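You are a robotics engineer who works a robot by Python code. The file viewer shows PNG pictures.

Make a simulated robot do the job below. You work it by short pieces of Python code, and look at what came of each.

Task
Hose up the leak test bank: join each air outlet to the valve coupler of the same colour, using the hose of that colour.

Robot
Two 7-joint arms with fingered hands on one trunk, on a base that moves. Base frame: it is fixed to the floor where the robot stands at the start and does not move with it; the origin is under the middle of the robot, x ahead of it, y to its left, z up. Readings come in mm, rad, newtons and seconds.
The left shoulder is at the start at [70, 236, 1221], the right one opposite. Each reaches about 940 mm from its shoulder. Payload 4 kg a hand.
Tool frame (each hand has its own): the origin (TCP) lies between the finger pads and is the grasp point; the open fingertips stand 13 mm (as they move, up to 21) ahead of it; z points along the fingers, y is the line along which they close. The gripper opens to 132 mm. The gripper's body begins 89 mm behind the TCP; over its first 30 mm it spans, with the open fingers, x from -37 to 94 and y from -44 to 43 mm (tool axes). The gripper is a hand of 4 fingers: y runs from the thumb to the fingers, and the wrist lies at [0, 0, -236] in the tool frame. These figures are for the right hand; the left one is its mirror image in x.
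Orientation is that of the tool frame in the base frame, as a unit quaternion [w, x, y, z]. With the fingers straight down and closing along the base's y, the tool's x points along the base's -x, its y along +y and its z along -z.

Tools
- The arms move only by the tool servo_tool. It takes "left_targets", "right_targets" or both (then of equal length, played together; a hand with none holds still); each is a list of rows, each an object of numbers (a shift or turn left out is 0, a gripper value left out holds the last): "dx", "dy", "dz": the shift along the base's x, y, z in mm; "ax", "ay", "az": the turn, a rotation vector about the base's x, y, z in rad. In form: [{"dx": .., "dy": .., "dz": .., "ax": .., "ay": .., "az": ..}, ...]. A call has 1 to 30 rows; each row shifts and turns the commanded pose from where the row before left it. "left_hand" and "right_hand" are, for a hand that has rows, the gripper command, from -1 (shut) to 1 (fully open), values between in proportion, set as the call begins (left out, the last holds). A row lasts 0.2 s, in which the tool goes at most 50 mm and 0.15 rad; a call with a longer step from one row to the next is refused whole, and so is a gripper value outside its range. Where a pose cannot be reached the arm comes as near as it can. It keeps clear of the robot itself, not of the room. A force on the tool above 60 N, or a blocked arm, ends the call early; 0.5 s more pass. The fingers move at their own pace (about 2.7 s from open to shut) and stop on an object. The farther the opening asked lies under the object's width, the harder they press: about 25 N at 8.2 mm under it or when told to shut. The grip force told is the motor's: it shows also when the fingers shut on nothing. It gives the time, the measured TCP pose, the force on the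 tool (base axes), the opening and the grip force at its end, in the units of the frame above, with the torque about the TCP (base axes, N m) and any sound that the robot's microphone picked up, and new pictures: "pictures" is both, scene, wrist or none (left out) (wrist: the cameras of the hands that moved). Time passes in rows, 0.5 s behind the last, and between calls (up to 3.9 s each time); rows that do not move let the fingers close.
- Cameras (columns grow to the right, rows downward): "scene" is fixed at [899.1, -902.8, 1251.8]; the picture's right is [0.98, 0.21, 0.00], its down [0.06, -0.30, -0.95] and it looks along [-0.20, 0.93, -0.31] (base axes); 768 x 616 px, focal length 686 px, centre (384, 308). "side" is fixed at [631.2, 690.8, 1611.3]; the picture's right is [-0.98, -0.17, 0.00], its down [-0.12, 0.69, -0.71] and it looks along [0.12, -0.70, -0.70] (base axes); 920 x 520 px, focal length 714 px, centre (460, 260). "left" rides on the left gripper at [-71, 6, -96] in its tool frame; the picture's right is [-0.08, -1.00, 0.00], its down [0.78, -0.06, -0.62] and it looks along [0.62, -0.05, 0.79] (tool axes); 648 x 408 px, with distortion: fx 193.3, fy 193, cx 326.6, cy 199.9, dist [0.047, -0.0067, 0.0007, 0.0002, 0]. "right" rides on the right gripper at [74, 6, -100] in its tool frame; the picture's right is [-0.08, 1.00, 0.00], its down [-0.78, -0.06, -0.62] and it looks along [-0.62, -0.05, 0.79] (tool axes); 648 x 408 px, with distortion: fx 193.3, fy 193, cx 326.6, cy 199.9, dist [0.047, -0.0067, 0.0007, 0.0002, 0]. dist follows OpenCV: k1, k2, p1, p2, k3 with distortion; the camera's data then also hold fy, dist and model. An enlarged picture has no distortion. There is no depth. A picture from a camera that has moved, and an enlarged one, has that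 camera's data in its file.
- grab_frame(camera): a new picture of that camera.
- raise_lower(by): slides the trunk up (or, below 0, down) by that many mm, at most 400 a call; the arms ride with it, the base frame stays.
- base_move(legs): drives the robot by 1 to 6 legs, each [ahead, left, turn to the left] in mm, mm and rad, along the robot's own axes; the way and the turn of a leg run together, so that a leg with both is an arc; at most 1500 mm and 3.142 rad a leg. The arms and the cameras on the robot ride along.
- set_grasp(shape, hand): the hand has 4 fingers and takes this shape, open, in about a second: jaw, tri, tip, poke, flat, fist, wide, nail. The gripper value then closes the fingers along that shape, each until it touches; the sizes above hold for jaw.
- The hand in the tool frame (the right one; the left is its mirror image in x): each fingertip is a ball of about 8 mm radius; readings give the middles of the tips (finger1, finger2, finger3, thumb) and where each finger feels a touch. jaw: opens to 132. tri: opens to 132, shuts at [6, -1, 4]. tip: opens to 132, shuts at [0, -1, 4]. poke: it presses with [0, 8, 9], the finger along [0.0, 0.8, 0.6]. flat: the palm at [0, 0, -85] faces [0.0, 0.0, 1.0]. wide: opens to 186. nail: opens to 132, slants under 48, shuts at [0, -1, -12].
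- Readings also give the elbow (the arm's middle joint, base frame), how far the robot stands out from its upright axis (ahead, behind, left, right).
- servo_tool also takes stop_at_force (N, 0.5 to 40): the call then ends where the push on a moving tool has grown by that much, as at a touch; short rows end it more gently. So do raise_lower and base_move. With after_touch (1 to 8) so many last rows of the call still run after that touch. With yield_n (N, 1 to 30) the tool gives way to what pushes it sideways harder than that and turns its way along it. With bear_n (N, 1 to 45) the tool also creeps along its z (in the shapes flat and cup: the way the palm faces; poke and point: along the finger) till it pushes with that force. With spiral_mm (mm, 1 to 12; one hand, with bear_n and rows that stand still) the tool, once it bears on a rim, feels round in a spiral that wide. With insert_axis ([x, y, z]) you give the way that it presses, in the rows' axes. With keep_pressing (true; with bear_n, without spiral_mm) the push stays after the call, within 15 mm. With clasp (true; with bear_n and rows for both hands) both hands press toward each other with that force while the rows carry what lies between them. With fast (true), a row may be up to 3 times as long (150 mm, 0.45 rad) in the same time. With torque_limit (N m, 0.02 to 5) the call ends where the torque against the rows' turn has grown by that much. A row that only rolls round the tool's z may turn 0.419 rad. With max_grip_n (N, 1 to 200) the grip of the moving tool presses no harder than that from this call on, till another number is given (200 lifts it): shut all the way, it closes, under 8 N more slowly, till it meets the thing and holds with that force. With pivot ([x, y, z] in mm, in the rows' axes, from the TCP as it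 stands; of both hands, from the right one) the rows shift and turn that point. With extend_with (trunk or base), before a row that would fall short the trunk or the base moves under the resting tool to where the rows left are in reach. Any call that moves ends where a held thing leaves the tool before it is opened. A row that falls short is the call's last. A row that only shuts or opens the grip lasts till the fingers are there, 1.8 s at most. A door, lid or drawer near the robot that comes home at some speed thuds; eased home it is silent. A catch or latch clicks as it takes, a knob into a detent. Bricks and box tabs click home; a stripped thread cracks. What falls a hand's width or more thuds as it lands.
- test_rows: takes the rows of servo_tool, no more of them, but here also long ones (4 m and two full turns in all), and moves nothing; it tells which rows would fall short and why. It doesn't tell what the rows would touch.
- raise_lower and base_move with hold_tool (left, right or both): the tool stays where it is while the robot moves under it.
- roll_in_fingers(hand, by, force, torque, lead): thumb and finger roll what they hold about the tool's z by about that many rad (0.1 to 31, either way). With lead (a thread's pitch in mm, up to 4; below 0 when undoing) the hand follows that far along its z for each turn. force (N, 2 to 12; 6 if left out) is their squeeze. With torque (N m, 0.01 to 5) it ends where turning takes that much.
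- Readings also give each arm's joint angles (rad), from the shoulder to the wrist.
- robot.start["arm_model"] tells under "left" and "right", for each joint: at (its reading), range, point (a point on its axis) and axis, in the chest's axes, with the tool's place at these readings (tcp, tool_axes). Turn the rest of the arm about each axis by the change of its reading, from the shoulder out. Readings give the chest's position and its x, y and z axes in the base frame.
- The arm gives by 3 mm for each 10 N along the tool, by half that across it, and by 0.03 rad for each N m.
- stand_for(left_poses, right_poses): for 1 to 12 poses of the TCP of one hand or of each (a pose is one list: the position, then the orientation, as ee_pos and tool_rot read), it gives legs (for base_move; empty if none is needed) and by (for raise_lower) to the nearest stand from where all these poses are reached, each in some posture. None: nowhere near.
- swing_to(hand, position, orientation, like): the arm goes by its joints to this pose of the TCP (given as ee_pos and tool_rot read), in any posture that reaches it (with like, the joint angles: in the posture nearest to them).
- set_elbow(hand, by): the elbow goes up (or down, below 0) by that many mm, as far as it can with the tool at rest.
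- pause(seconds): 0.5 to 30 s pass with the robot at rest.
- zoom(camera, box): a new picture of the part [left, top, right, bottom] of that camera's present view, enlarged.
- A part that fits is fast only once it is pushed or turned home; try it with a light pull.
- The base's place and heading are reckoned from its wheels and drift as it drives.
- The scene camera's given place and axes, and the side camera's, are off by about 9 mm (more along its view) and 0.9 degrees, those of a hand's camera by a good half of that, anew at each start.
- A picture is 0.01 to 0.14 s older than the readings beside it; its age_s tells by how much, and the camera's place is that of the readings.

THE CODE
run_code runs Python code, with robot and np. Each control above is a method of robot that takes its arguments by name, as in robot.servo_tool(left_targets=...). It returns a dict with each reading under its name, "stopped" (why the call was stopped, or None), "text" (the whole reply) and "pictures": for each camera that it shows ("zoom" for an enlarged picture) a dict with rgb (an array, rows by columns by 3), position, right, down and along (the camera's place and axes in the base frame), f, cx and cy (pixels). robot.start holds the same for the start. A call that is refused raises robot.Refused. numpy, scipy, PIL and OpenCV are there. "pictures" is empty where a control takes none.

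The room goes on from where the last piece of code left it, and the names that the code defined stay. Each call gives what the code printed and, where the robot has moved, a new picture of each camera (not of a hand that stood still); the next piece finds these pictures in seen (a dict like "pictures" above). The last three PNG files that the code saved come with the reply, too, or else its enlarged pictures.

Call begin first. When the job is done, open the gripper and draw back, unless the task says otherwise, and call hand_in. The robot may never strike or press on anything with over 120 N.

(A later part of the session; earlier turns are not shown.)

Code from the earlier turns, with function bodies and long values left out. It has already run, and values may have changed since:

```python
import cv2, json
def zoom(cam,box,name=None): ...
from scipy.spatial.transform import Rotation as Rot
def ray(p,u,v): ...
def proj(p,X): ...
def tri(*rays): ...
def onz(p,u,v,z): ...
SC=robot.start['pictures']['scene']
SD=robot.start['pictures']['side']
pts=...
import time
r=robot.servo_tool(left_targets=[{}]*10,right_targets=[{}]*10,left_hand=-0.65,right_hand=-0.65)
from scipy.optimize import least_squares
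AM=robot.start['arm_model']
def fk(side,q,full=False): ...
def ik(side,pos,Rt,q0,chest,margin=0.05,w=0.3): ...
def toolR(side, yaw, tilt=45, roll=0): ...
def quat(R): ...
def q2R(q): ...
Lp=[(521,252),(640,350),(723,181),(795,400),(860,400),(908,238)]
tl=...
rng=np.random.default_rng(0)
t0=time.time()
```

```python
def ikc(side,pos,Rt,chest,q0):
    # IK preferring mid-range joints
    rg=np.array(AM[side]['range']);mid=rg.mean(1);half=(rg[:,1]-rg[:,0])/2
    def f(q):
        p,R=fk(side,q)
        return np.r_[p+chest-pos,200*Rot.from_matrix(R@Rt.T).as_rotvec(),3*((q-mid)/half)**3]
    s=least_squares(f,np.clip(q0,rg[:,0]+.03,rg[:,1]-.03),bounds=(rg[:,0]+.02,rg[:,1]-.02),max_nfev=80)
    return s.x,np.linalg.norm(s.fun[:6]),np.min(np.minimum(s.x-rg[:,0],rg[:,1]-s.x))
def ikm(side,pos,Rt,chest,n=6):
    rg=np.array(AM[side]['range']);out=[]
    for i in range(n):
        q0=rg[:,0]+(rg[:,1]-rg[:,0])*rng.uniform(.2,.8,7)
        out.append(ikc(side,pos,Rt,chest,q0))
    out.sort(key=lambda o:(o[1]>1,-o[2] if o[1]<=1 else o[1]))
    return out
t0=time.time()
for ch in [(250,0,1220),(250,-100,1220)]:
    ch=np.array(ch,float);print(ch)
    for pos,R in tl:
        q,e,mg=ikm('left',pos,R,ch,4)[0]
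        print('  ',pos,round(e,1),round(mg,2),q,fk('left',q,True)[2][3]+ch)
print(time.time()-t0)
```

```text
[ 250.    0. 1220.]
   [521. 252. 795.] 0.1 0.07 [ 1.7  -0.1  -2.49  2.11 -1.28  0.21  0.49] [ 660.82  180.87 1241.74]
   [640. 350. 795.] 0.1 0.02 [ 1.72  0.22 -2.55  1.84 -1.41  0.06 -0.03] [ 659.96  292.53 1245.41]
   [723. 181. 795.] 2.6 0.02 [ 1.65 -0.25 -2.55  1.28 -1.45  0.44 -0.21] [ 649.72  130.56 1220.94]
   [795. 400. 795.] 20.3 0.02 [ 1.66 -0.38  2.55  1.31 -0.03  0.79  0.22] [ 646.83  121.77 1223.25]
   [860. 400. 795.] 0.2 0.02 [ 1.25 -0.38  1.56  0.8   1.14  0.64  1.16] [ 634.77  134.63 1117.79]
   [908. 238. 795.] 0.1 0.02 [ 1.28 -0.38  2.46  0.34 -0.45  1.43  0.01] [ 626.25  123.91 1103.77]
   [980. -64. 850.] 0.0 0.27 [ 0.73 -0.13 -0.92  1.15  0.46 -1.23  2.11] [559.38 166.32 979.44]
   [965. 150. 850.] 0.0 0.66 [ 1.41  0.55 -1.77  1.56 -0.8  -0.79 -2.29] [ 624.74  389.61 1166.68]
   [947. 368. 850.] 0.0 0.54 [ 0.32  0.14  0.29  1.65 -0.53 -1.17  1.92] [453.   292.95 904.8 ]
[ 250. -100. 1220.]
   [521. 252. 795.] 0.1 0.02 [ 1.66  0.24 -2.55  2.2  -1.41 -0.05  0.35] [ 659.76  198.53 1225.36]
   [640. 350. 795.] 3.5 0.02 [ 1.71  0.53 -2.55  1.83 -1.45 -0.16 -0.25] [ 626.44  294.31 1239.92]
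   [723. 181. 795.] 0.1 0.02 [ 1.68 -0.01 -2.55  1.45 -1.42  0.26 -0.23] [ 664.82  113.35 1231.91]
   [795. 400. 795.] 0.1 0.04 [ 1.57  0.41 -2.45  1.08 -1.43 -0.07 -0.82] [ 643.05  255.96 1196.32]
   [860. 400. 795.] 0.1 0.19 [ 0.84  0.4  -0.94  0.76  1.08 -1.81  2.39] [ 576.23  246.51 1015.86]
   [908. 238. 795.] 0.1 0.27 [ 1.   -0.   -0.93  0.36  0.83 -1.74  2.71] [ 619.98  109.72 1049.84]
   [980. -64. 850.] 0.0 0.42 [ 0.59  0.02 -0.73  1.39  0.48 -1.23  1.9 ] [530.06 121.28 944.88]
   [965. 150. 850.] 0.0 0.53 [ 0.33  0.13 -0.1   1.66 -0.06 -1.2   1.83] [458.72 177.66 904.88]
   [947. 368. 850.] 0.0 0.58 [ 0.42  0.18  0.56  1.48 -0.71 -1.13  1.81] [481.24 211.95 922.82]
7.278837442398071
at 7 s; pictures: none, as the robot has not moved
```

```python
_M={s:dict(P=np.array(AM[s]['point']),A=np.array([np.array(a)/np.linalg.norm(a) for a in AM[s]['axis']]),at=np.array(AM[s]['at']),rg=np.array(AM[s]['range']),tcp=np.array(AM[s]['tcp']),T=np.array(AM[s]['tool_axes']).T) for s in AM}
for s in _M:
    _M[s]['K']=np.array([[[0,-a[2],a[1]],[a[2],0,-a[0]],[-a[1],a[0],0]] for a in _M[s]['A']]);_M[s]['K2']=_M[s]['K']@_M[s]['K']
I3=np.eye(3)
def fkj(side,q):
    m=_M[side];R=I3;t=np.zeros(3);P=np.zeros((7,3));A=np.zeros((7,3));d=q-m['at']
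    Rs=I3+np.sin(d)[:,None,None]*m['K']+(1-np.cos(d))[:,None,None]*m['K2']
    for i in range(7):
        p=m['P'][i];P[i]=R@p+t;A[i]=R@m['A'][i]
        R=R@Rs[i];t=P[i]-R@p
    pos=R@m['tcp']+t
    return pos,R@m['T'],P,np.vstack([np.cross(A,pos-P).T,200*A.T])
def rv(R): return cv2.Rodrigues(R)[0][:,0]
def dls(side,pos,Rt,q,it=60,g=0.15):
    rg=_M[side]['rg'];mid=rg.mean(1);half=(rg[:,1]-rg[:,0])/2;q=np.array(q,float)
    for k in range(it):
        p,R,P,J=fkj(side,q);e=np.r_[pos-p,200*rv(Rt@R.T)]
        Ji=J.T@np.linalg.inv(J@J.T+(100+0.05*e@e)*np.eye(6))
        n=np.linalg.svd(J)[2][-1]
        dq=Ji@e+n*(n@(-g*((q-mid)/half)**5/half*3))*(k<it-6)
        q=np.clip(q+dq*min(1,.4/(np.abs(dq).max()+1e-9)),rg[:,0]+.02,rg[:,1]-.02)
    p,R,P,J=fkj(side,q)
    return q,np.linalg.norm(np.r_[pos-p,200*rv(Rt@R.T)]),np.min(np.minimum(q-rg[:,0],rg[:,1]-q)),P[3]
def tochest(pos,R,st):
    Rz=Rot.from_euler('z',np.radians(st[3])).as_matrix()
    return Rz.T@(pos-np.array(st[:3],float)),Rz.T@R
seeds={'left':[[1.0,.5,-1.2,1.5,-.3,0,0],[.4,.2,-.2,1.6,0,-1.2,1.8],[1.4,.5,-1.9,1.6,-.8,-.6,-2.2]],'right':[[1.0,.5,-1.2,1.5,-.3,0,0],[.4,.2,-.2,1.6,0,1.2,-1.8],[1.4,.5,-1.9,1.6,-.8,.6,2.2],[.4,.2,-.2,1.6,0,-1.2,1.8],[1.4,.5,-1.9,1.6,-.8,-.6,-2.2]]}
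def best(side,pos,R,st):
    p,Rc=tochest(pos,R,st);o=[dls(side,p,Rc,s,40) for s in seeds[side]]
    o.sort(key=lambda o:(o[1]>1,-o[2] if o[1]<=1 else o[1]));return o[0]
t0=time.time()
for st in [(250,-100,1220,30),(300,-150,1220,45),(330,-50,1250,45),(300,-200,1150,30)]:
    print(st)
    for pos,R in tl:
        q,e,mg,el=best('left',pos,R,st);print('  ',pos,round(e,1),round(mg,2),q,el)
tr=[(np.array([x,y,795.]),toolR('right',95,45,8)) for x,y in Lp]+[(np.array([x,y,850.]),toolR('right',4.4,45,20)) for x,y in [(980,-64),(965,150),(947,368)]]
for st in [(200,300,1220,0),(230,350,1280,0)]:
    print('right',st)
    for pos,R in tr:
        q,e,mg,el=best('right',pos,R,st);print('  ',pos,round(e,1),round(mg,2),q,el)
print(time.time()-t0)
```

```text
(250, -100, 1220, 30)
   [521. 252. 795.] 0.0 0.07 [ 1.73 -0.31 -2.48  1.81 -1.39  0.08 -0.05] [391.21 109.35  27.42]
   [640. 350. 795.] 0.0 0.04 [ 1.63 -0.18 -2.49  1.29 -1.42  0.   -0.6 ] [406.26 154.37  -2.4 ]
   [723. 181. 795.] 56.6 0.02 [ 0.91 -0.2  -1.56  0.94  0.82 -1.99  2.91] [ 330.94  133.55 -203.55]
   [795. 400. 795.] 0.0 0.24 [ 1.09 -0.16 -0.98  0.37 -0.41 -1.54 -2.64] [ 375.8   152.22 -138.72]
   [860. 400. 795.] 46.9 0.02 [ 1.05 -0.17 -1.    0.45 -0.   -1.55 -2.98] [ 368.4   150.47 -153.13]
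   [908. 238. 795.] 67.2 0.02 [ 1.03 -0.38 -1.03  0.44 -0.01 -1.59 -2.88] [ 344.01   80.58 -144.57]
   [980. -64. 850.] 101.7 0.02 [ 0.89 -0.38 -1.07  0.71 -0.09 -0.94  2.44] [ 320.33   80.05 -182.35]
   [965. 150. 850.] 0.0 0.34 [ 1.48 -0.07 -1.96  1.   -0.56 -0.35 -2.56] [409.02 182.87 -43.05]
   [947. 368. 850.] 0.0 0.4 [ 0.85  0.   -0.26  0.85 -0.5  -0.82  1.9 ] [ 348.46  227.59 -205.12]
(300, -150, 1220, 45)
   [521. 252. 795.] 0.0 0.03 [ 1.71 -0.37 -2.45  1.78 -1.43 -0.07 -0.22] [383.92  91.13  22.8 ]
   [640. 350. 795.] 1.0 0.02 [ 1.57 -0.27 -2.39  1.16 -1.45 -0.17 -0.82] [395.84 121.09 -21.9 ]
   [723. 181. 795.] 24.8 0.02 [ 0.88 -0.3  -1.62  0.96  0.79 -1.99  2.85] [ 314.6   103.64 -206.98]
   [795. 400. 795.] 14.9 0.02 [ 1.09 -0.38 -1.08  0.24 -0.05 -1.39 -2.98] [ 350.75   81.18 -131.58]
   [860. 400. 795.] 63.9 0.02 [ 1.05 -0.28 -1.09  0.45 -0.03 -1.41 -2.98] [ 356.89  111.88 -149.2 ]
   [908. 238. 795.] 207.8 0.02 [ 1.05 -0.38 -1.13  0.25 -0.02 -1.44 -2.93] [ 344.8    79.17 -141.52]
   [980. -64. 850.] 142.3 0.02 [ 0.79 -0.38 -1.17  0.86 -0.16 -0.95  2.39] [ 297.26   78.81 -209.74]
   [965. 150. 850.] 0.0 0.15 [ 1.46 -0.25 -1.98  0.91 -0.51 -0.23 -2.68] [393.44 122.09 -47.45]
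   [947. 368. 850.] 0.0 0.26 [ 1.45 -0.14 -2.25  0.5  -0.28  0.28 -2.71] [402.55 161.39 -59.35]
(330, -50, 1250, 45)
   [521. 252. 795.] 55.9 0.02 [ 1.55 -0.38 -2.4   1.77 -1.45 -0.03  0.01] [380.91  85.81 -28.42]
   [640. 350. 795.] 23.1 0.02 [ 1.54 -0.38 -2.44  1.3  -1.45 -0.09 -0.53] [380.79  86.56 -33.19]
   [723. 181. 795.] 47.0 0.02 [ 0.78 -0.38 -1.77  0.95  0.79 -1.99  2.98] [ 281.54   77.05 -224.54]
   [795. 400. 795.] 0.0 0.06 [ 0.96 -0.34 -1.13  0.52 -0.52 -1.61 -2.49] [ 336.25   92.05 -168.87]
   [860. 400. 795.] 124.3 0.02 [ 0.99 -0.38 -1.12  0.23  0.17 -1.41  2.98] [ 336.14   79.33 -157.47]
   [908. 238. 795.] 260.2 0.02 [ 0.93 -0.38 -1.23  0.31 -0.04 -1.59 -2.79] [ 323.15   78.16 -176.72]
   [980. -64. 850.] 205.1 0.02 [ 0.66 -0.38 -1.38  0.89  0.03 -1.02  2.38] [ 261.97   77.03 -241.67]
   [965. 150. 850.] 0.0 0.11 [ 0.67 -0.29 -1.01  1.11 -0.2  -0.95  2.22] [ 282.29  110.68 -244.03]
   [947. 368. 850.] 0.0 0.29 [ 0.76 -0.11 -0.61  0.98 -0.52 -0.78  2.08] [ 323.47  179.07 -228.99]
(300, -200, 1150, 30)
   [521. 252. 795.] 1.3 0.02 [ 1.96 -0.05 -2.55  2.15 -1.32 -0.03 -0.08] [396.31 199.45 109.52]
   [640. 350. 795.] 0.0 0.02 [ 1.87  0.09 -2.54  1.61 -1.35 -0.06 -0.64] [406.59 247.85  78.53]
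   [723. 181. 795.] 0.3 0.02 [ 1.8  -0.37 -2.49  1.29 -1.45  0.25 -0.59] [381.3   91.95  49.37]
   [795. 400. 795.] 0.0 0.28 [ 1.01  0.07 -1.08  0.73  0.98 -1.72  2.26] [ 370.49  231.   -171.07]
   [860. 400. 795.] 12.5 0.02 [ 1.23 -0.15 -0.89  0.18  0.06 -1.41  2.98] [393.42 157.28 -94.37]
   [908. 238. 795.] 22.8 0.02 [ 1.13 -0.27 -0.97  0.45 -0.02 -1.69 -2.98] [ 371.12  117.11 -122.89]
   [980. -64. 850.] 0.0 0.25 [ 1.53 -0.15 -1.75  1.2  -0.85 -0.57 -2.39] [405.14 151.66 -17.44]
   [965. 150. 850.] 0.0 0.46 [ 1.65  0.26 -1.95  1.35 -0.6  -0.32 -2.55] [410.07 295.13  15.78]
   [947. 368. 850.] 0.0 0.51 [ 0.9   0.11 -0.    0.93 -0.78 -0.96  1.91] [ 357.82  272.18 -188.12]
right (200, 300, 1220, 0)
   [521. 252. 795.] 0.0 0.28 [ 0.28  0.95 -0.82  2.24 -0.93 -0.24  2.11] [ 149.13 -504.18 -207.38]
   [640. 350. 795.] 0.0 0.65 [ 0.91  0.66 -1.37  1.86 -0.77 -0.14  2.29] [ 302.47 -424.47 -175.2 ]
   [723. 181. 795.] 0.0 0.68 [ 1.07  0.9  -1.46  1.62 -0.79  0.3   2.08] [ 280.37 -488.22 -112.14]
   [795. 400. 795.] 0.0 0.62 [ 1.1   0.3  -1.39  1.17 -0.85  0.14  2.14] [ 374.38 -308.12 -148.15]
   [860. 400. 795.] 0.0 0.5 [ 1.22  0.1  -1.51  0.72 -0.85  0.4   2.04] [ 395.61 -238.9  -116.75]
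   [908. 238. 795.] 0.0 0.46 [ 1.32  0.2  -1.89  0.5  -0.7   0.88  2.06] [ 400.71 -277.49  -92.53]
   [980. -64. 850.] 0.0 0.72 [ 0.5   0.31 -0.13  1.36 -0.13 -1.03  1.6 ] [ 255.29 -339.39 -274.66]
   [965. 150. 850.] 0.0 0.71 [ 0.72  0.31 -0.83  1.39 -0.01 -1.23  2.13] [ 306.01 -320.34 -239.48]
   [947. 368. 850.] 0.0 0.27 [ 0.91 -0.14 -1.14  0.97  0.22 -1.29  2.21] [ 343.92 -160.88 -198.04]
right (230, 350, 1280, 0)
   [521. 252. 795.] 0.0 0.38 [-0.06  0.98 -0.62  2.14 -0.87 -0.16  1.82] [  81.48 -514.75 -209.2 ]
   [640. 350. 795.] 0.0 0.66 [ 0.78  0.78 -1.41  1.85 -0.65 -0.1   2.12] [ 260.84 -457.53 -187.12]
   [723. 181. 795.] 0.0 0.75 [ 0.95  0.96 -1.48  1.56 -0.72  0.35  1.93] [ 250.89 -503.53 -127.77]
   [795. 400. 795.] 0.0 0.69 [ 0.98  0.41 -1.4   1.23 -0.78  0.15  2.04] [ 345.67 -347.49 -177.61]
   [860. 400. 795.] 0.0 0.64 [ 1.09  0.24 -1.47  0.84 -0.81  0.35  1.96] [ 375.43 -286.94 -154.59]
   [908. 238. 795.] 0.0 0.48 [ 1.22  0.29 -1.85  0.51 -0.69  0.87  1.94] [ 385.18 -306.36 -124.31]
   [980. -64. 850.] 0.0 0.79 [ 0.39  0.39 -0.09  1.32 -0.2  -0.87  1.67] [ 220.37 -366.38 -284.72]
   [965. 150. 850.] 0.0 0.82 [ 0.59  0.42 -0.83  1.44  0.05 -1.11  2.12] [ 266.07 -357.48 -259.24]
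   [947. 368. 850.] 0.0 0.42 [ 0.78  0.01 -1.2   1.13  0.34 -1.26  2.15] [ 320.48 -211.74 -238.13]
2.6395328044891357
at 7 s; pictures: none, as the robot has not moved
```

```python
PL=seen['left'];PR=seen['right']
for uv in [(355,102),(393,106),(412,132),(405,168),(322,135),(330,112),(322,165)]: print(uv,onz(PL,*uv,100))
print('table edge',onz(PL,233,48,785),onz(PL,640,38,785),onz(PR,556,90,785),onz(PR,0,181,785))
print('feet',onz(PR,418,80,0),onz(PR,572,97,0),onz(PR,160,130,0))
z=zoom('right',[280,0,648,200],'a.png')
z=zoom('left',[280,60,460,280],'b.png')
```

```text
(355, 102) [252.65  81.95 100.  ]
(393, 106) [ 247.5  -136.39  100.  ]
(412, 132) [ 112.35 -295.63  100.  ]
(405, 168) [-133.88 -336.26  100.  ]
(322, 135) [ 53.67 255.32 100.  ]
(330, 112) [190.25 217.48 100.  ]
(322, 165) [-154.25  242.06  100.  ]
table edge [461.93 453.89 785.  ] [ 531.08 -355.15  785.  ] [466.88 474.21 785.  ] [  605.28 -1158.73   785.  ]
feet [527.94 439.26   0.  ] [ 709.94 1361.44    0.  ] [  692.05 -1236.52     0.  ]
at 7 s; pictures: a.png, b.png
```

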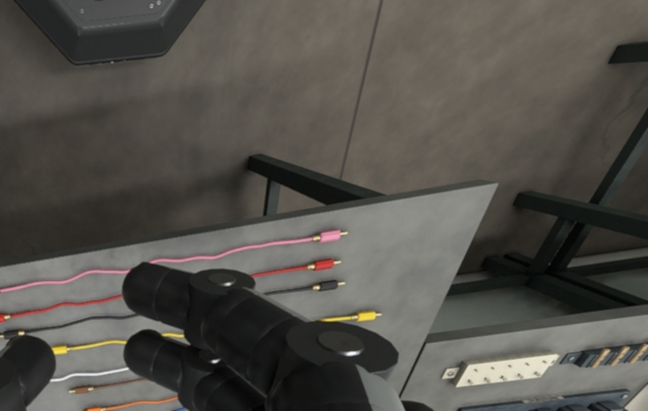

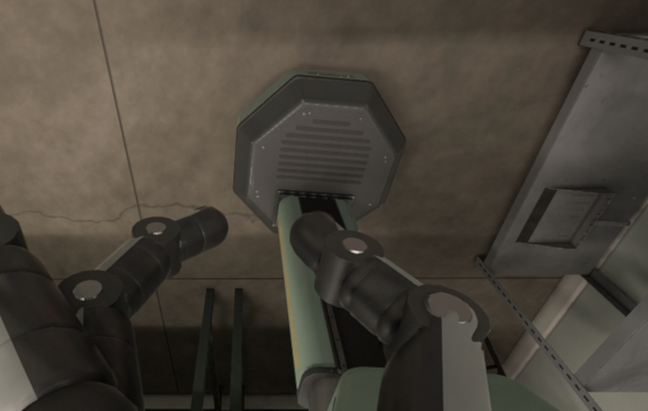

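```python
S={}
def upd(r):
    S.update({k:v for k,v in r.items() if k not in('pictures',)});return r
upd(r)
def stand():
    c=S['chest position'];return (c[0],c[1],c[2],np.degrees(S['robot x, y, heading'][2]))
def pose(side): return np.array(S[side+'_ee_pos'],float),q2R(S[side+'_tool_rot'])
upd(robot.set_grasp(shape='tip',hand='right'))
for side,pos in (('right',[480,-220,1150]),('left',[400,330,1130])):
    R=toolR(side,0,45);p,Rc=tochest(np.array(pos,float),R,stand())
    q,e,mg,el=dls(side,p,Rc,[.6,.5,-.8 ,1.6,0,-1.0,2.0]);print(side,q,e,mg,el)
    try:
        r=upd(robot.swing_to(hand=side,position=pos,orientation=quat(R),like=[float(x) for x in q]))
        print(r['stopped'],r[side+'_ee_pos'],r[side+'_joint angles'],r[side+'_elbow'])
    except robot.Refused as ex: print('refused',ex)
```

```text
right [ 0.67  0.26 -0.22  2.49  0.29 -1.99  1.63] 124.39922838031626 0.020000000000000018 [ 301.47 -318.9  -244.42]
refused it found no way there; nothing moved
left [ 0.4   0.25  0.34  2.49  0.4  -1.99  1.08] 156.16116424274315 0.020000000000000018 [ 226.24  332.6  -293.81]
refused it found no way there; nothing moved
at 8 s; pictures: scene, right, side
```

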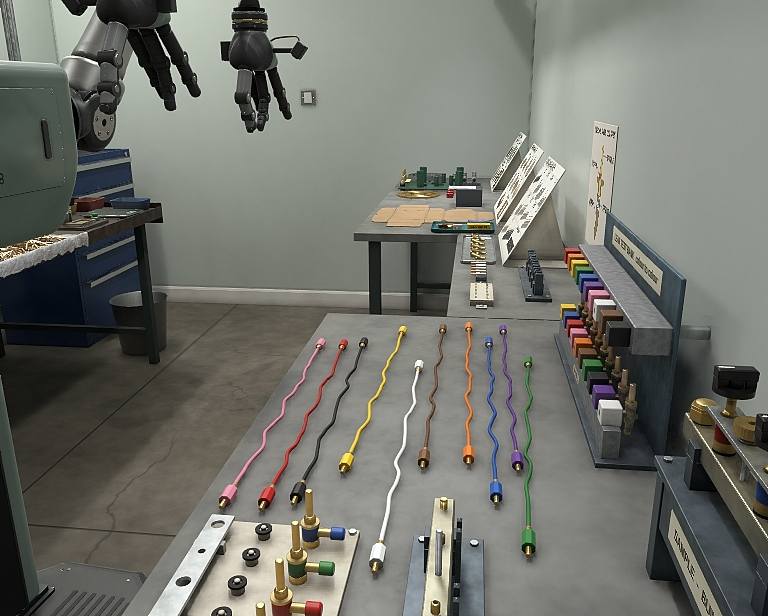

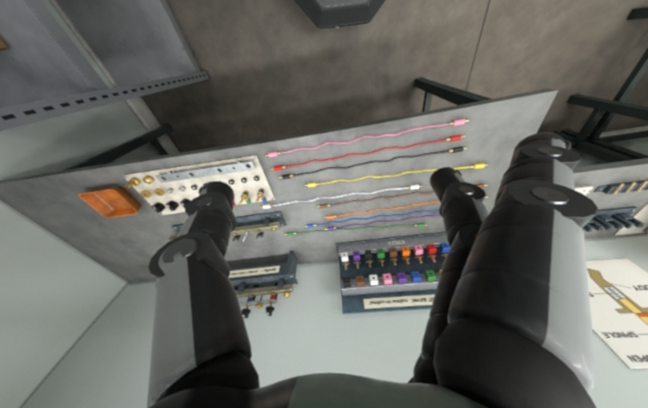

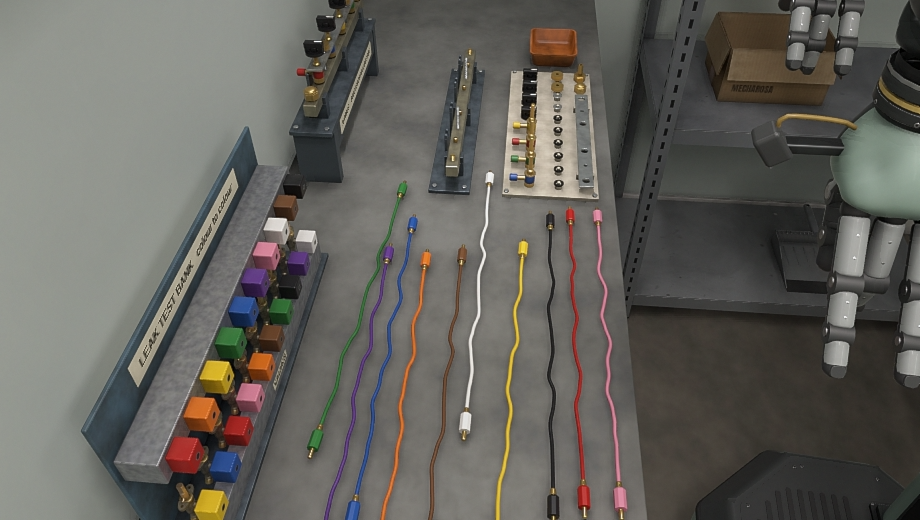

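```python
for side,cands in (('right',[([620,-170,1020],30,45),([680,-170,1000],0,60),([650,-200,1050],0,80)]),('left',[([600,300,1020],-20,60),([650,330,1000],0,60),([650,330,1050],0,80)])):
  for pos,yaw,tilt in cands:
    R=toolR(side,yaw,tilt);p,Rc=tochest(np.array(pos,float),R,stand())
    q,e,mg,el=dls(side,p,Rc,[.6,.5,-.8 ,1.6,0,-1.0,2.0]);print(side,pos,q,e,mg,el)
    if e>2: continue
    try:
        r=upd(robot.swing_to(hand=side,position=pos,orientation=quat(R),like=[float(x) for x in q]))
        print(r['stopped'],r[side+'_ee_pos'],r[side+'_joint angles'],r[side+'_elbow']);break
    except robot.Refused as ex: print('refused',ex)
```

```text
right [620, -170, 1020] [ 0.48 -0.08 -0.07  2.06  0.83 -1.94  0.44] 2.2914314707516465e-13 0.06963209335888432 [ 256.74 -205.   -290.79]
None [621.0, -170.6, 1019.1] [-0.82, 2.309, 0.653, 2.1, -0.417, -0.197, -2.532] [268.9, -478.1, 1371.5]
left [600, 300, 1020] [ 0.16  0.91  0.14  2.17 -1.07 -0.5   2.98] 3.9497302093268614 0.020000000000000018 [ 132.    511.06 -202.03]
left [650, 330, 1000] [ 0.32  0.18  0.4   2.06 -1.19 -1.15  2.54] 2.1268859807002749e-13 0.2732107666272636 [ 200.46  310.63 -312.52]
refused it found no way there; nothing moved
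left [650, 330, 1050] [ 0.04  0.42  0.17  2.18 -0.35 -0.78  2.2 ] 1.1368683772161603e-13 0.336312755629093 [ 110.44  380.53 -313.22]
None [650.7, 329.2, 1049.0] [0.232, 1.175, -0.506, 2.189, 0.182, -0.764, 2.669] [130.1, 552.3, 1083.3]
at 22 s; pictures: scene, right, left, side
```

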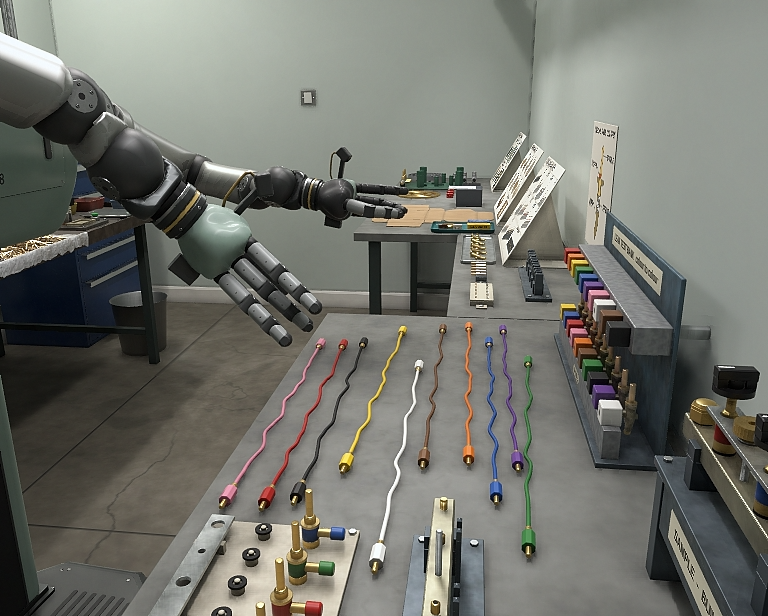

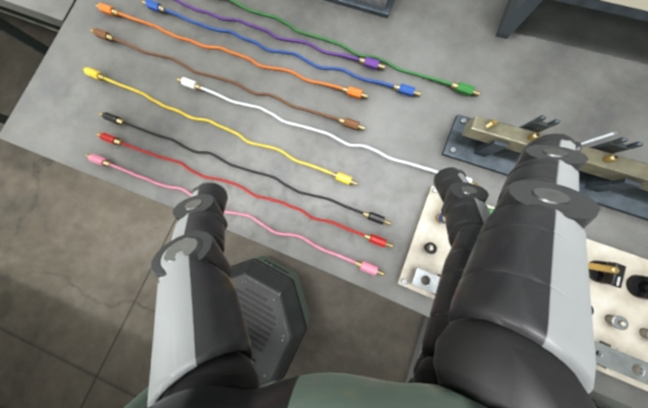

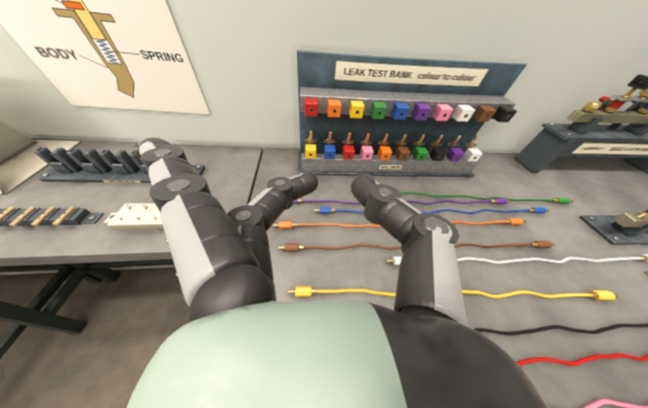

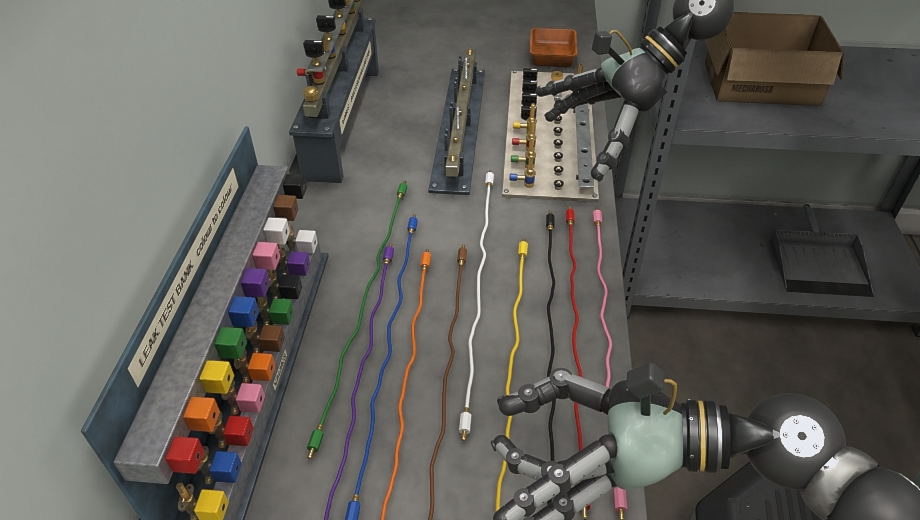

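```python
for side in ('left','right'):
    q=np.array(S[side+'_joint angles']);p,R,P,J=fkj(side,q)
    C=np.array(S['chest axes']).T
    print(C@p+S['chest position'],S[side+'_ee_pos'],rv(C@R@pose(side)[1].T))
pos=[680,-200,950];R=toolR('right',40,50);p,Rc=tochest(np.array(pos,float),R,stand())
for sd in ([1.0,.7,-1.4,1.6,-.7,0,2.1],[.5,1.0,-.5,1.9,0,-.5,2.2]):
    q,e,mg,el=dls('right',p,Rc,sd);print(q,e,mg,el)
r=upd(robot.set_elbow(hand='right',by=-200));print(r['stopped'],r['right_ee_pos'],r['right_joint angles'],r['right_elbow'])
```

```text
[ 647.71  330.28 1050.42] [650.7, 329.2, 1049.0] [0. 0. 0.]
[ 617.86 -170.56 1020.21] [621.3, -169.9, 1019.7] [-0. -0. -0.]
[ 0.77  0.83 -0.59  1.7  -1.04 -0.29  2.78] 1.1368683772161603e-13 0.21862754471958912 [ 258.06 -481.51 -157.84]
[ 0.76  0.82 -0.56  1.7  -1.06 -0.3   2.77] 1.6077746776921858e-13 0.23063274152948043 [ 258.17 -478.05 -162.95]
None [620.9, -171.0, 1019.8] [-1.155, 2.14, 1.127, 2.086, -0.7, -0.251, -2.651] [268.8, -514.9, 1294.8]
at 23 s; pictures: scene, side
```

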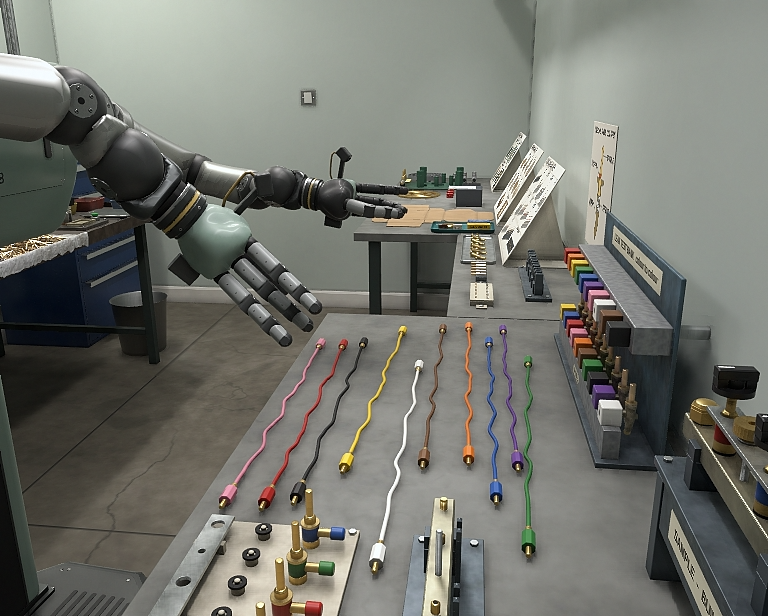

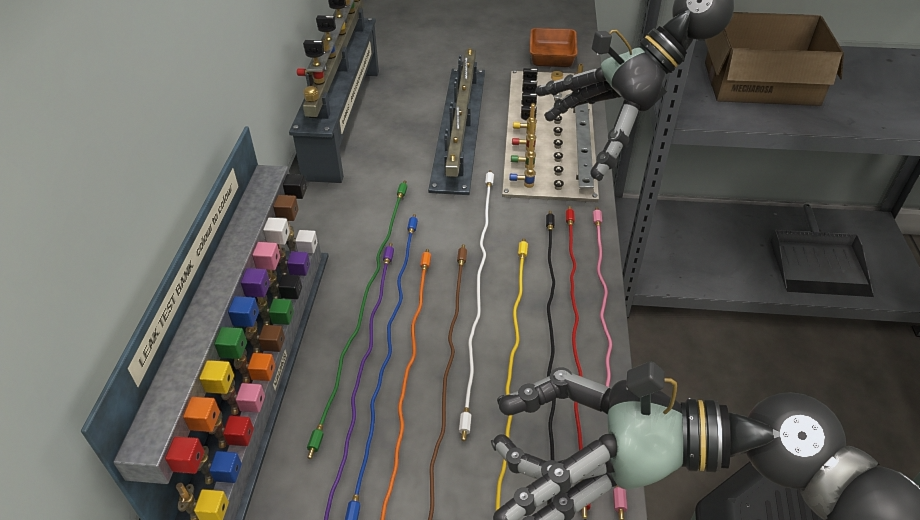

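```python
r=upd(robot.raise_lower(by=100));print(r['stopped'],r['chest position'])
for pos,yaw,tilt in (([650,-280,1150],0,85),([680,-200,1100],40,70),([700,-236,1220],0,100)):
    R=toolR('right',yaw,tilt);p,Rc=tochest(np.array(pos,float),R,stand())
    q,e,mg,el=dls('right',p,Rc,[.3,.6,-.3,2.0,-.3,-.7,2.2]);print(q,e,mg,el)
    try:
        r=upd(robot.swing_to(hand='right',position=pos,orientation=quat(R),like=[float(x) for x in q]))
        print(r['stopped'],r['right_ee_pos'],r['right_joint angles'],r['right_elbow'])
        if r['right_joint angles'][6]>0 and r['right_joint angles'][1]<1.5: break
    except robot.Refused as ex: print('refused',ex)
```

```text
None [3.7, 1.3, 1319.7]
[ 0.03  0.41 -0.08  2.19  0.04 -0.73  1.96] 1.8198773652309366e-13 0.3198302728235092 [ 108.02 -373.38 -317.83]
None [650.2, -281.2, 1151.2] [0.276, 0.988, -0.641, 2.196, 0.463, -0.777, 2.321] [150.8, -514.7, 1128.3]
at 31 s; pictures: scene, right, left, side
```

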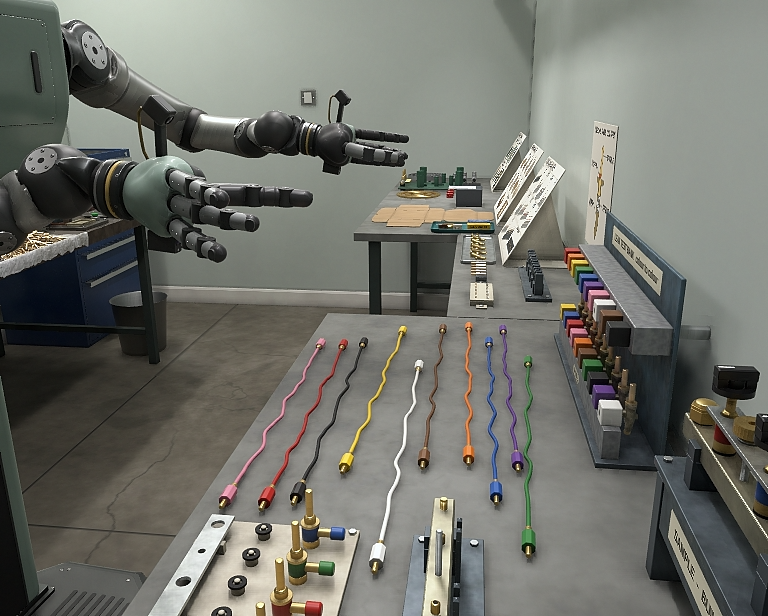

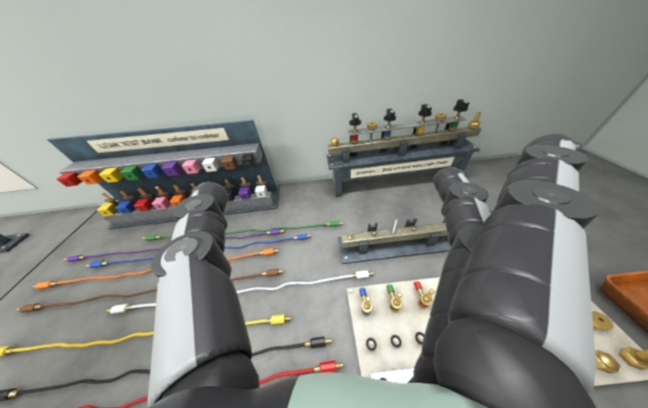

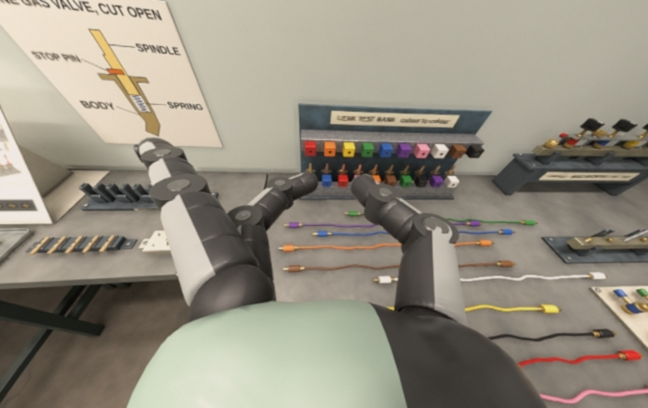

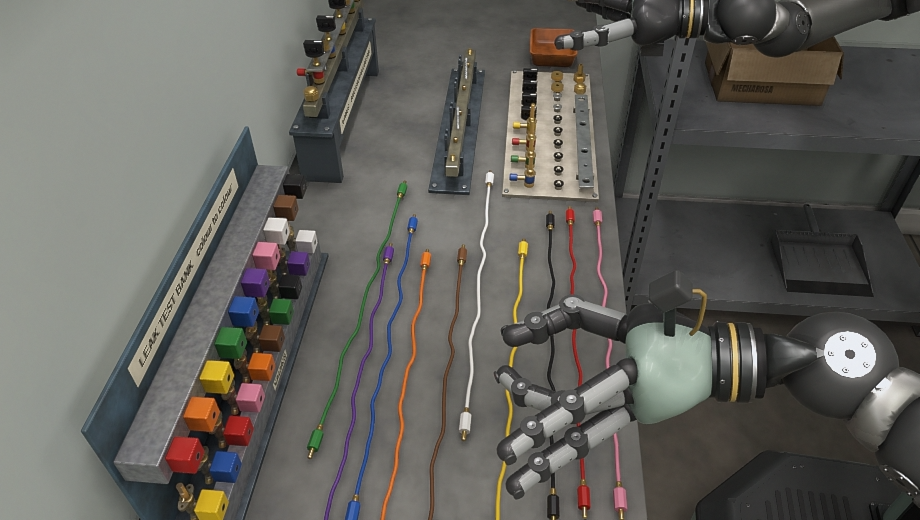

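```python
def rows_to(p0,R0,p1,R1,step=35,astep=0.11,n=None):
    d=np.array(p1,float)-p0;w=Rot.from_matrix(R1@R0.T).as_rotvec()
    n=n or max(1,int(np.ceil(max(np.linalg.norm(d)/step,np.linalg.norm(w)/astep))))
    return [dict(dx=float(d[0]/n),dy=float(d[1]/n),dz=float(d[2]/n),ax=float(w[0]/n),ay=float(w[1]/n),az=float(w[2]/n)) for i in range(n)]
def servo(side,rows,grip=None,**kw):
    a={side+'_targets':rows}
    if grip is not None: a[side+'_hand']=float(grip)
    r=upd(robot.servo_tool(**a,**kw));return r
def brief(side):
    return f"{side} pos {S[side+'_ee_pos']} F {S[side+'_contact_force']} open {S[side+'_opening']} grip {S[side+'_finger_force']} q {np.round(S[side+'_joint angles'],2).tolist()} stop {S['stopped']}"
def move(side,pos=None,R=None,step=35,astep=0.11,grip=None,check=True,**kw):
    p0,R0=pose(side);pos=p0 if pos is None else np.array(pos,float);R=R0 if R is None else R
    rows=rows_to(p0,R0,pos,R,step,astep)
    for i in range(0,len(rows),30):
        r=servo(side,rows[i:i+30],grip,**kw)
        if r['stopped']:
            print('STOPPED',r['stopped']);break
    p,Rn=pose(side);e=np.linalg.norm(p-pos);ea=np.degrees(np.linalg.norm(rv(Rn@R.T)))
    if check and (e>6 or ea>3):
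        print('OFF',e,ea,brief(side));print(r['text'][:400])
        raise RuntimeError('move fell short')
    return r
move('left',[590,330,1130],toolR('left',-10,80));print(brief('left'))
r=upd(robot.base_move(legs=[[0,280,0],[185,0,0]]));print(r['text'])
```

```text
left pos [591.0, 329.7, 1131.6] F [0.4, 0.7, 0.2] open 23.7 grip 0.0 q [-0.04, 1.52, -0.5, 2.28, 0.4, -0.5, 2.79] stop None
time_s: 35.9
left_ee_pos: [779.3, 614.1, 1131.4]
left_tool_rot: [0.639, 0.066, 0.765, -0.055]
left_contact_force: [-0.3, 1.0, 0.1]
left_wrist_torque: [0.03, 0.02, 0.0]
left_opening: 23.7
left_finger_force: 0.0
left_shape: tip
left_fingertips: [[-22.4, 101.1, -10.1], [0.1, 19.1, 4.8], [22.9, 100.7, -10.1], [0.1, -22.2, 4.4]]
left_joint angles: [-0.049, 1.518, -0.501, 2.283, 0.41, -0.501, 2.789]
left_elbow: [283.7, 863.8, 1285.7]
right_ee_pos: [838.7, 5.2, 1149.2]
right_tool_rot: [-0.001, 0.737, 0.001, 0.676]
right_contact_force: [0.3, 0.0, -0.7]
right_wrist_torque: [0.0, -0.01, -0.03]
right_opening: 131.0
right_finger_force: 0.1
right_shape: tip
right_fingertips: [[23.1, 102.0, -10.8], [0.2, 74.1, 5.5], [-22.9, 102.7, -11.9], [0.1, -74.8, 4.7]]
right_joint angles: [0.272, 0.984, -0.642, 2.196, 0.473, -0.771, 2.311]
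right_elbow: [339.5, -230.4, 1127.7]
trunk travel left (down, up): [-800.0, 140.0]
robot x, y, heading: [189.6, 284.4, 0.005]
stands out: [666.0, 288.0, 655.0, 597.0]
chest position: [193.4, 285.4, 1320.0]
chest axes: [[1.0, -0.0001, -0.0025], [0.0001, 1.0, -0.0004], [0.0025, 0.0004, 1.0]]
at 36 s; pictures: scene, right, left, side
```

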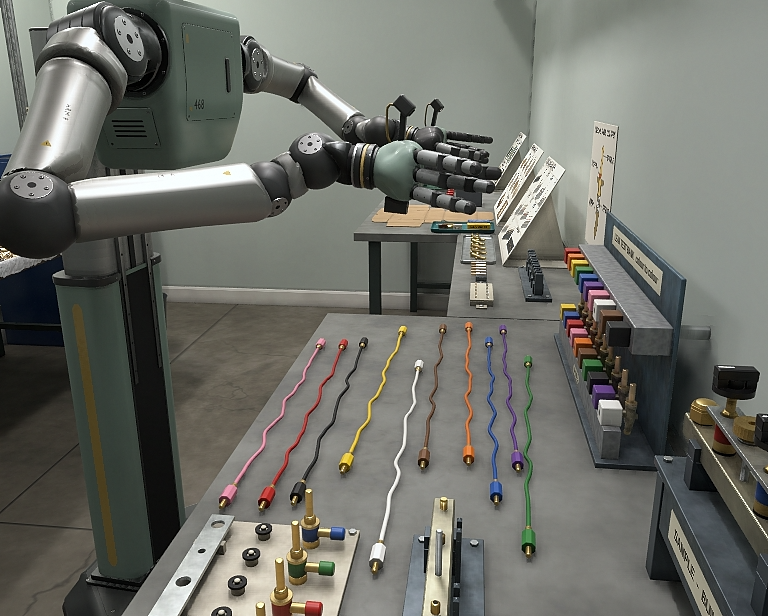

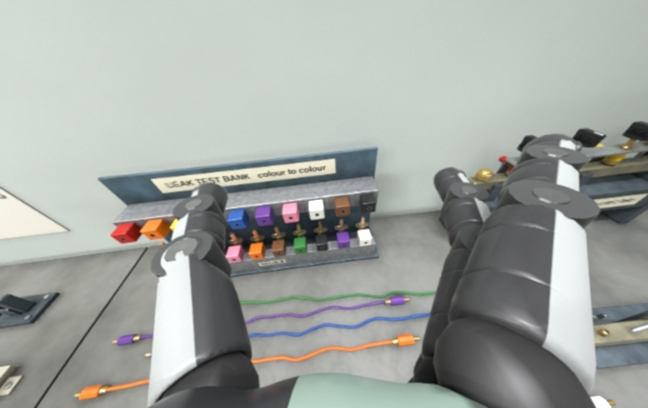

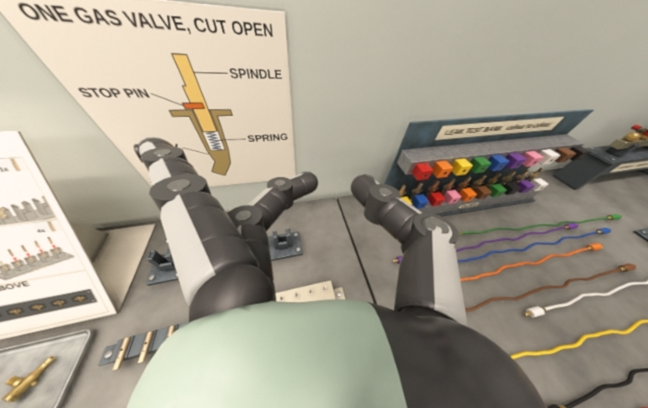

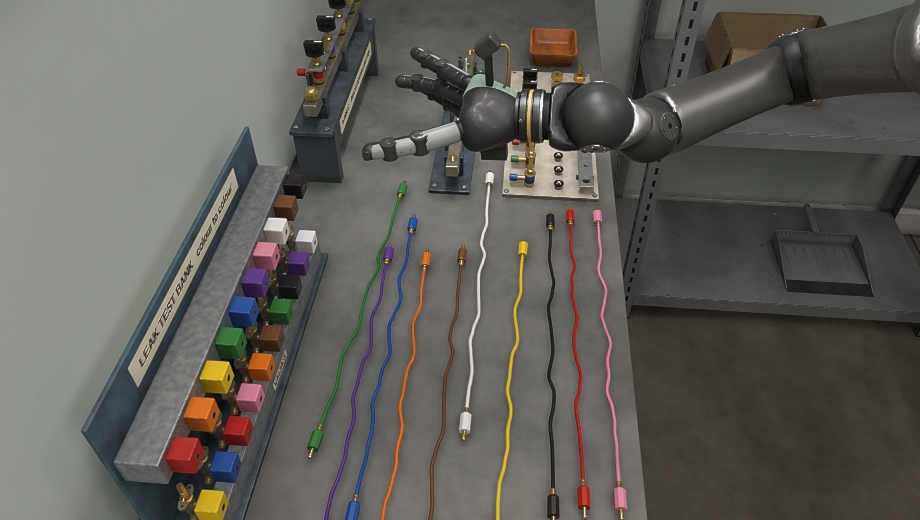

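```python
r=upd(robot.raise_lower(by=-70));print(r['stopped'],r['chest position'])
move('right',[860,120,900],toolR('right',4.4,75),grip=-0.4);print(brief('right'))
z=zoom('right',[174,30,474,220],'a.png');print({a:b for a,b in z.items() if a!='rgb'})
g=robot.grab_frame(camera='right');print(g.keys());print({a:b for a,b in g['pictures']['right'].items() if a!='rgb'})
p,R=pose('right');print(R.T@(z['position']-p),R.T@z['right'],R.T@z['down'],R.T@z['along'])
```

```text
None [193.2, 285.0, 1253.0]
right pos [859.8, 120.5, 898.0] F [-0.3, 0.3, -0.5] open 39.8 grip 0.7 q [0.3, 0.6, -0.88, 1.83, 0.55, -0.63, 2.11] stop None
{'position': array([783.7, 108.5, 994.5]), 'right': array([ 0.06, -1.  , -0.08]), 'down': array([-0.8,  0. , -0.6]), 'along': array([ 0.6 ,  0.09, -0.8 ]), 'f': 428.1, 'cx': 329.5, 'cy': 366.1, 'age_s': 0.051}
dict_keys(['stopped', 'text', 'taken', 'pictures'])
{'position': array([783.7, 108.5, 994.5]), 'right': array([ 0.06, -1.  , -0.08]), 'down': array([-0.8,  0. , -0.6]), 'along': array([ 0.6 ,  0.09, -0.8 ]), 'f': 193.3, 'cx': 326.6, 'cy': 199.9, 'fy': 193.0, 'dist': array([ 0.05, -0.01,  0.  ,  0.  ,  0.  ]), 'model': 'radial', 'age_s': 0.051}
[ 73.27   5.97 -99.21] [-0.08  1.   -0.  ] [-0.79 -0.06 -0.62] [-0.61 -0.05  0.79]
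at 39 s; pictures: scene, right, left, side, a.png
```

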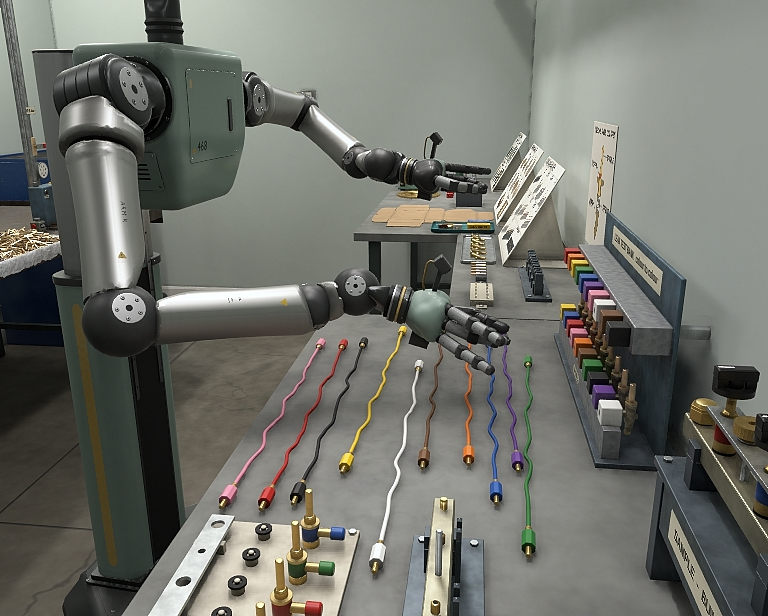

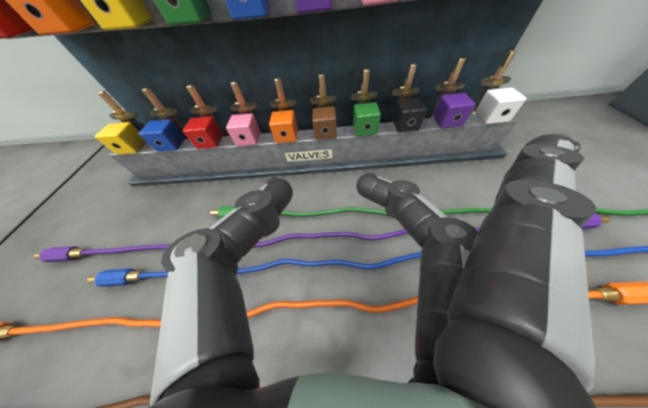

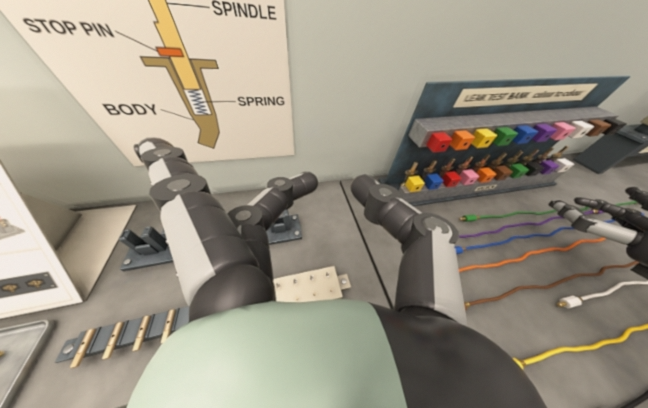

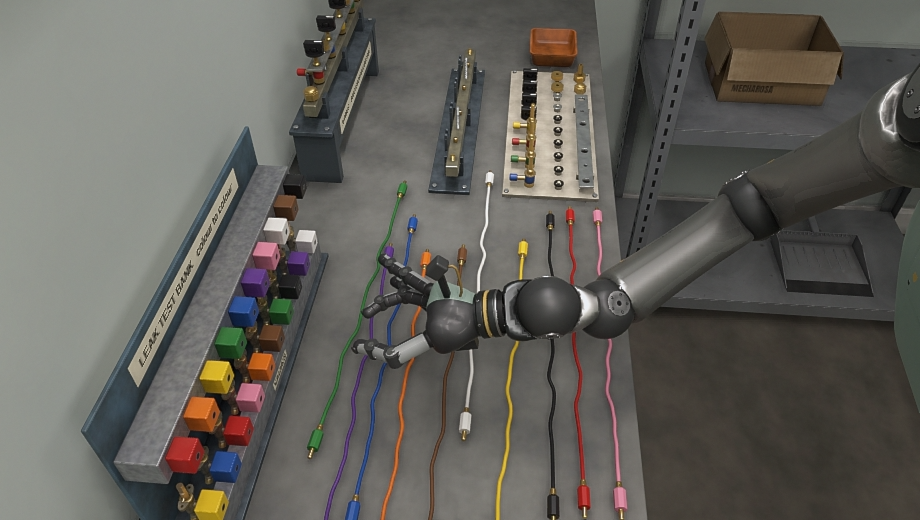

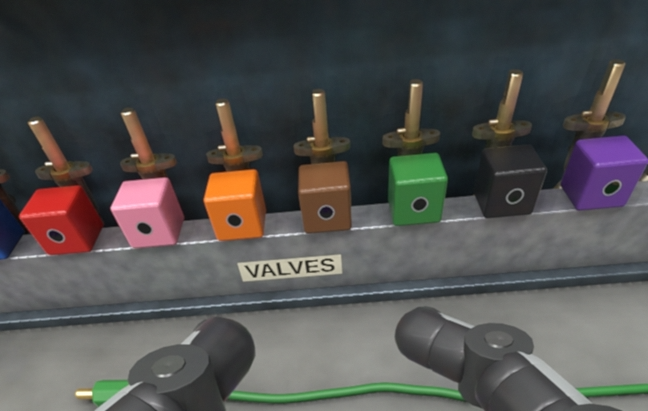

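```python
for uv in [(55,235),(144,228),(234,220),(325,212),(420,204),(514,196),(612,187)]: print(onz(z,*uv,850))
g=g['pictures']['right']
def zoom_at(cam,P,X,w=108,name=None):
    u,v=proj(P,X);H,W=P['rgb'].shape[:2];h=w*H/W
    l=np.clip(u-w/2,0,W-w);t=np.clip(v-h/2,0,H-h)
    return zoom(cam,[int(l),int(t),int(l+w),int(t+h)],name)
X=onz(z,325,212,850)
z1=zoom_at('right',g,X,108,'a.png');print(z1['f'],z1['cx'],z1['cy'],z1['along'],proj(z1,X))
z2=zoom('right',[90,100,198,168],'b.png');print(z2['f'],z2['cx'],z2['cy'],z2['along'])
r=upd(robot.pause(seconds=0.5));p,R=pose('right');print(p,R.T@(z1['position']-p))
```

```text
[989.66 295.69 850.  ]
[993.66 241.33 850.  ]
[998.53 187.71 850.  ]
[1003.29  134.41  850.  ]
[1007.81   79.78  850.  ]
[1012.28   26.77  850.  ]
[1017.51  -27.65  850.  ]
1165.5 339.3 623.2 [ 0.6   0.09 -0.8 ] [327.08 203.65]
1186.0 1398.5 597.9 [ 0.6   0.09 -0.8 ]
[859.9 120.8 898.1] [ 72.85   6.25 -99.52]
at 40 s; pictures: scene, side, a.png, b.png
```

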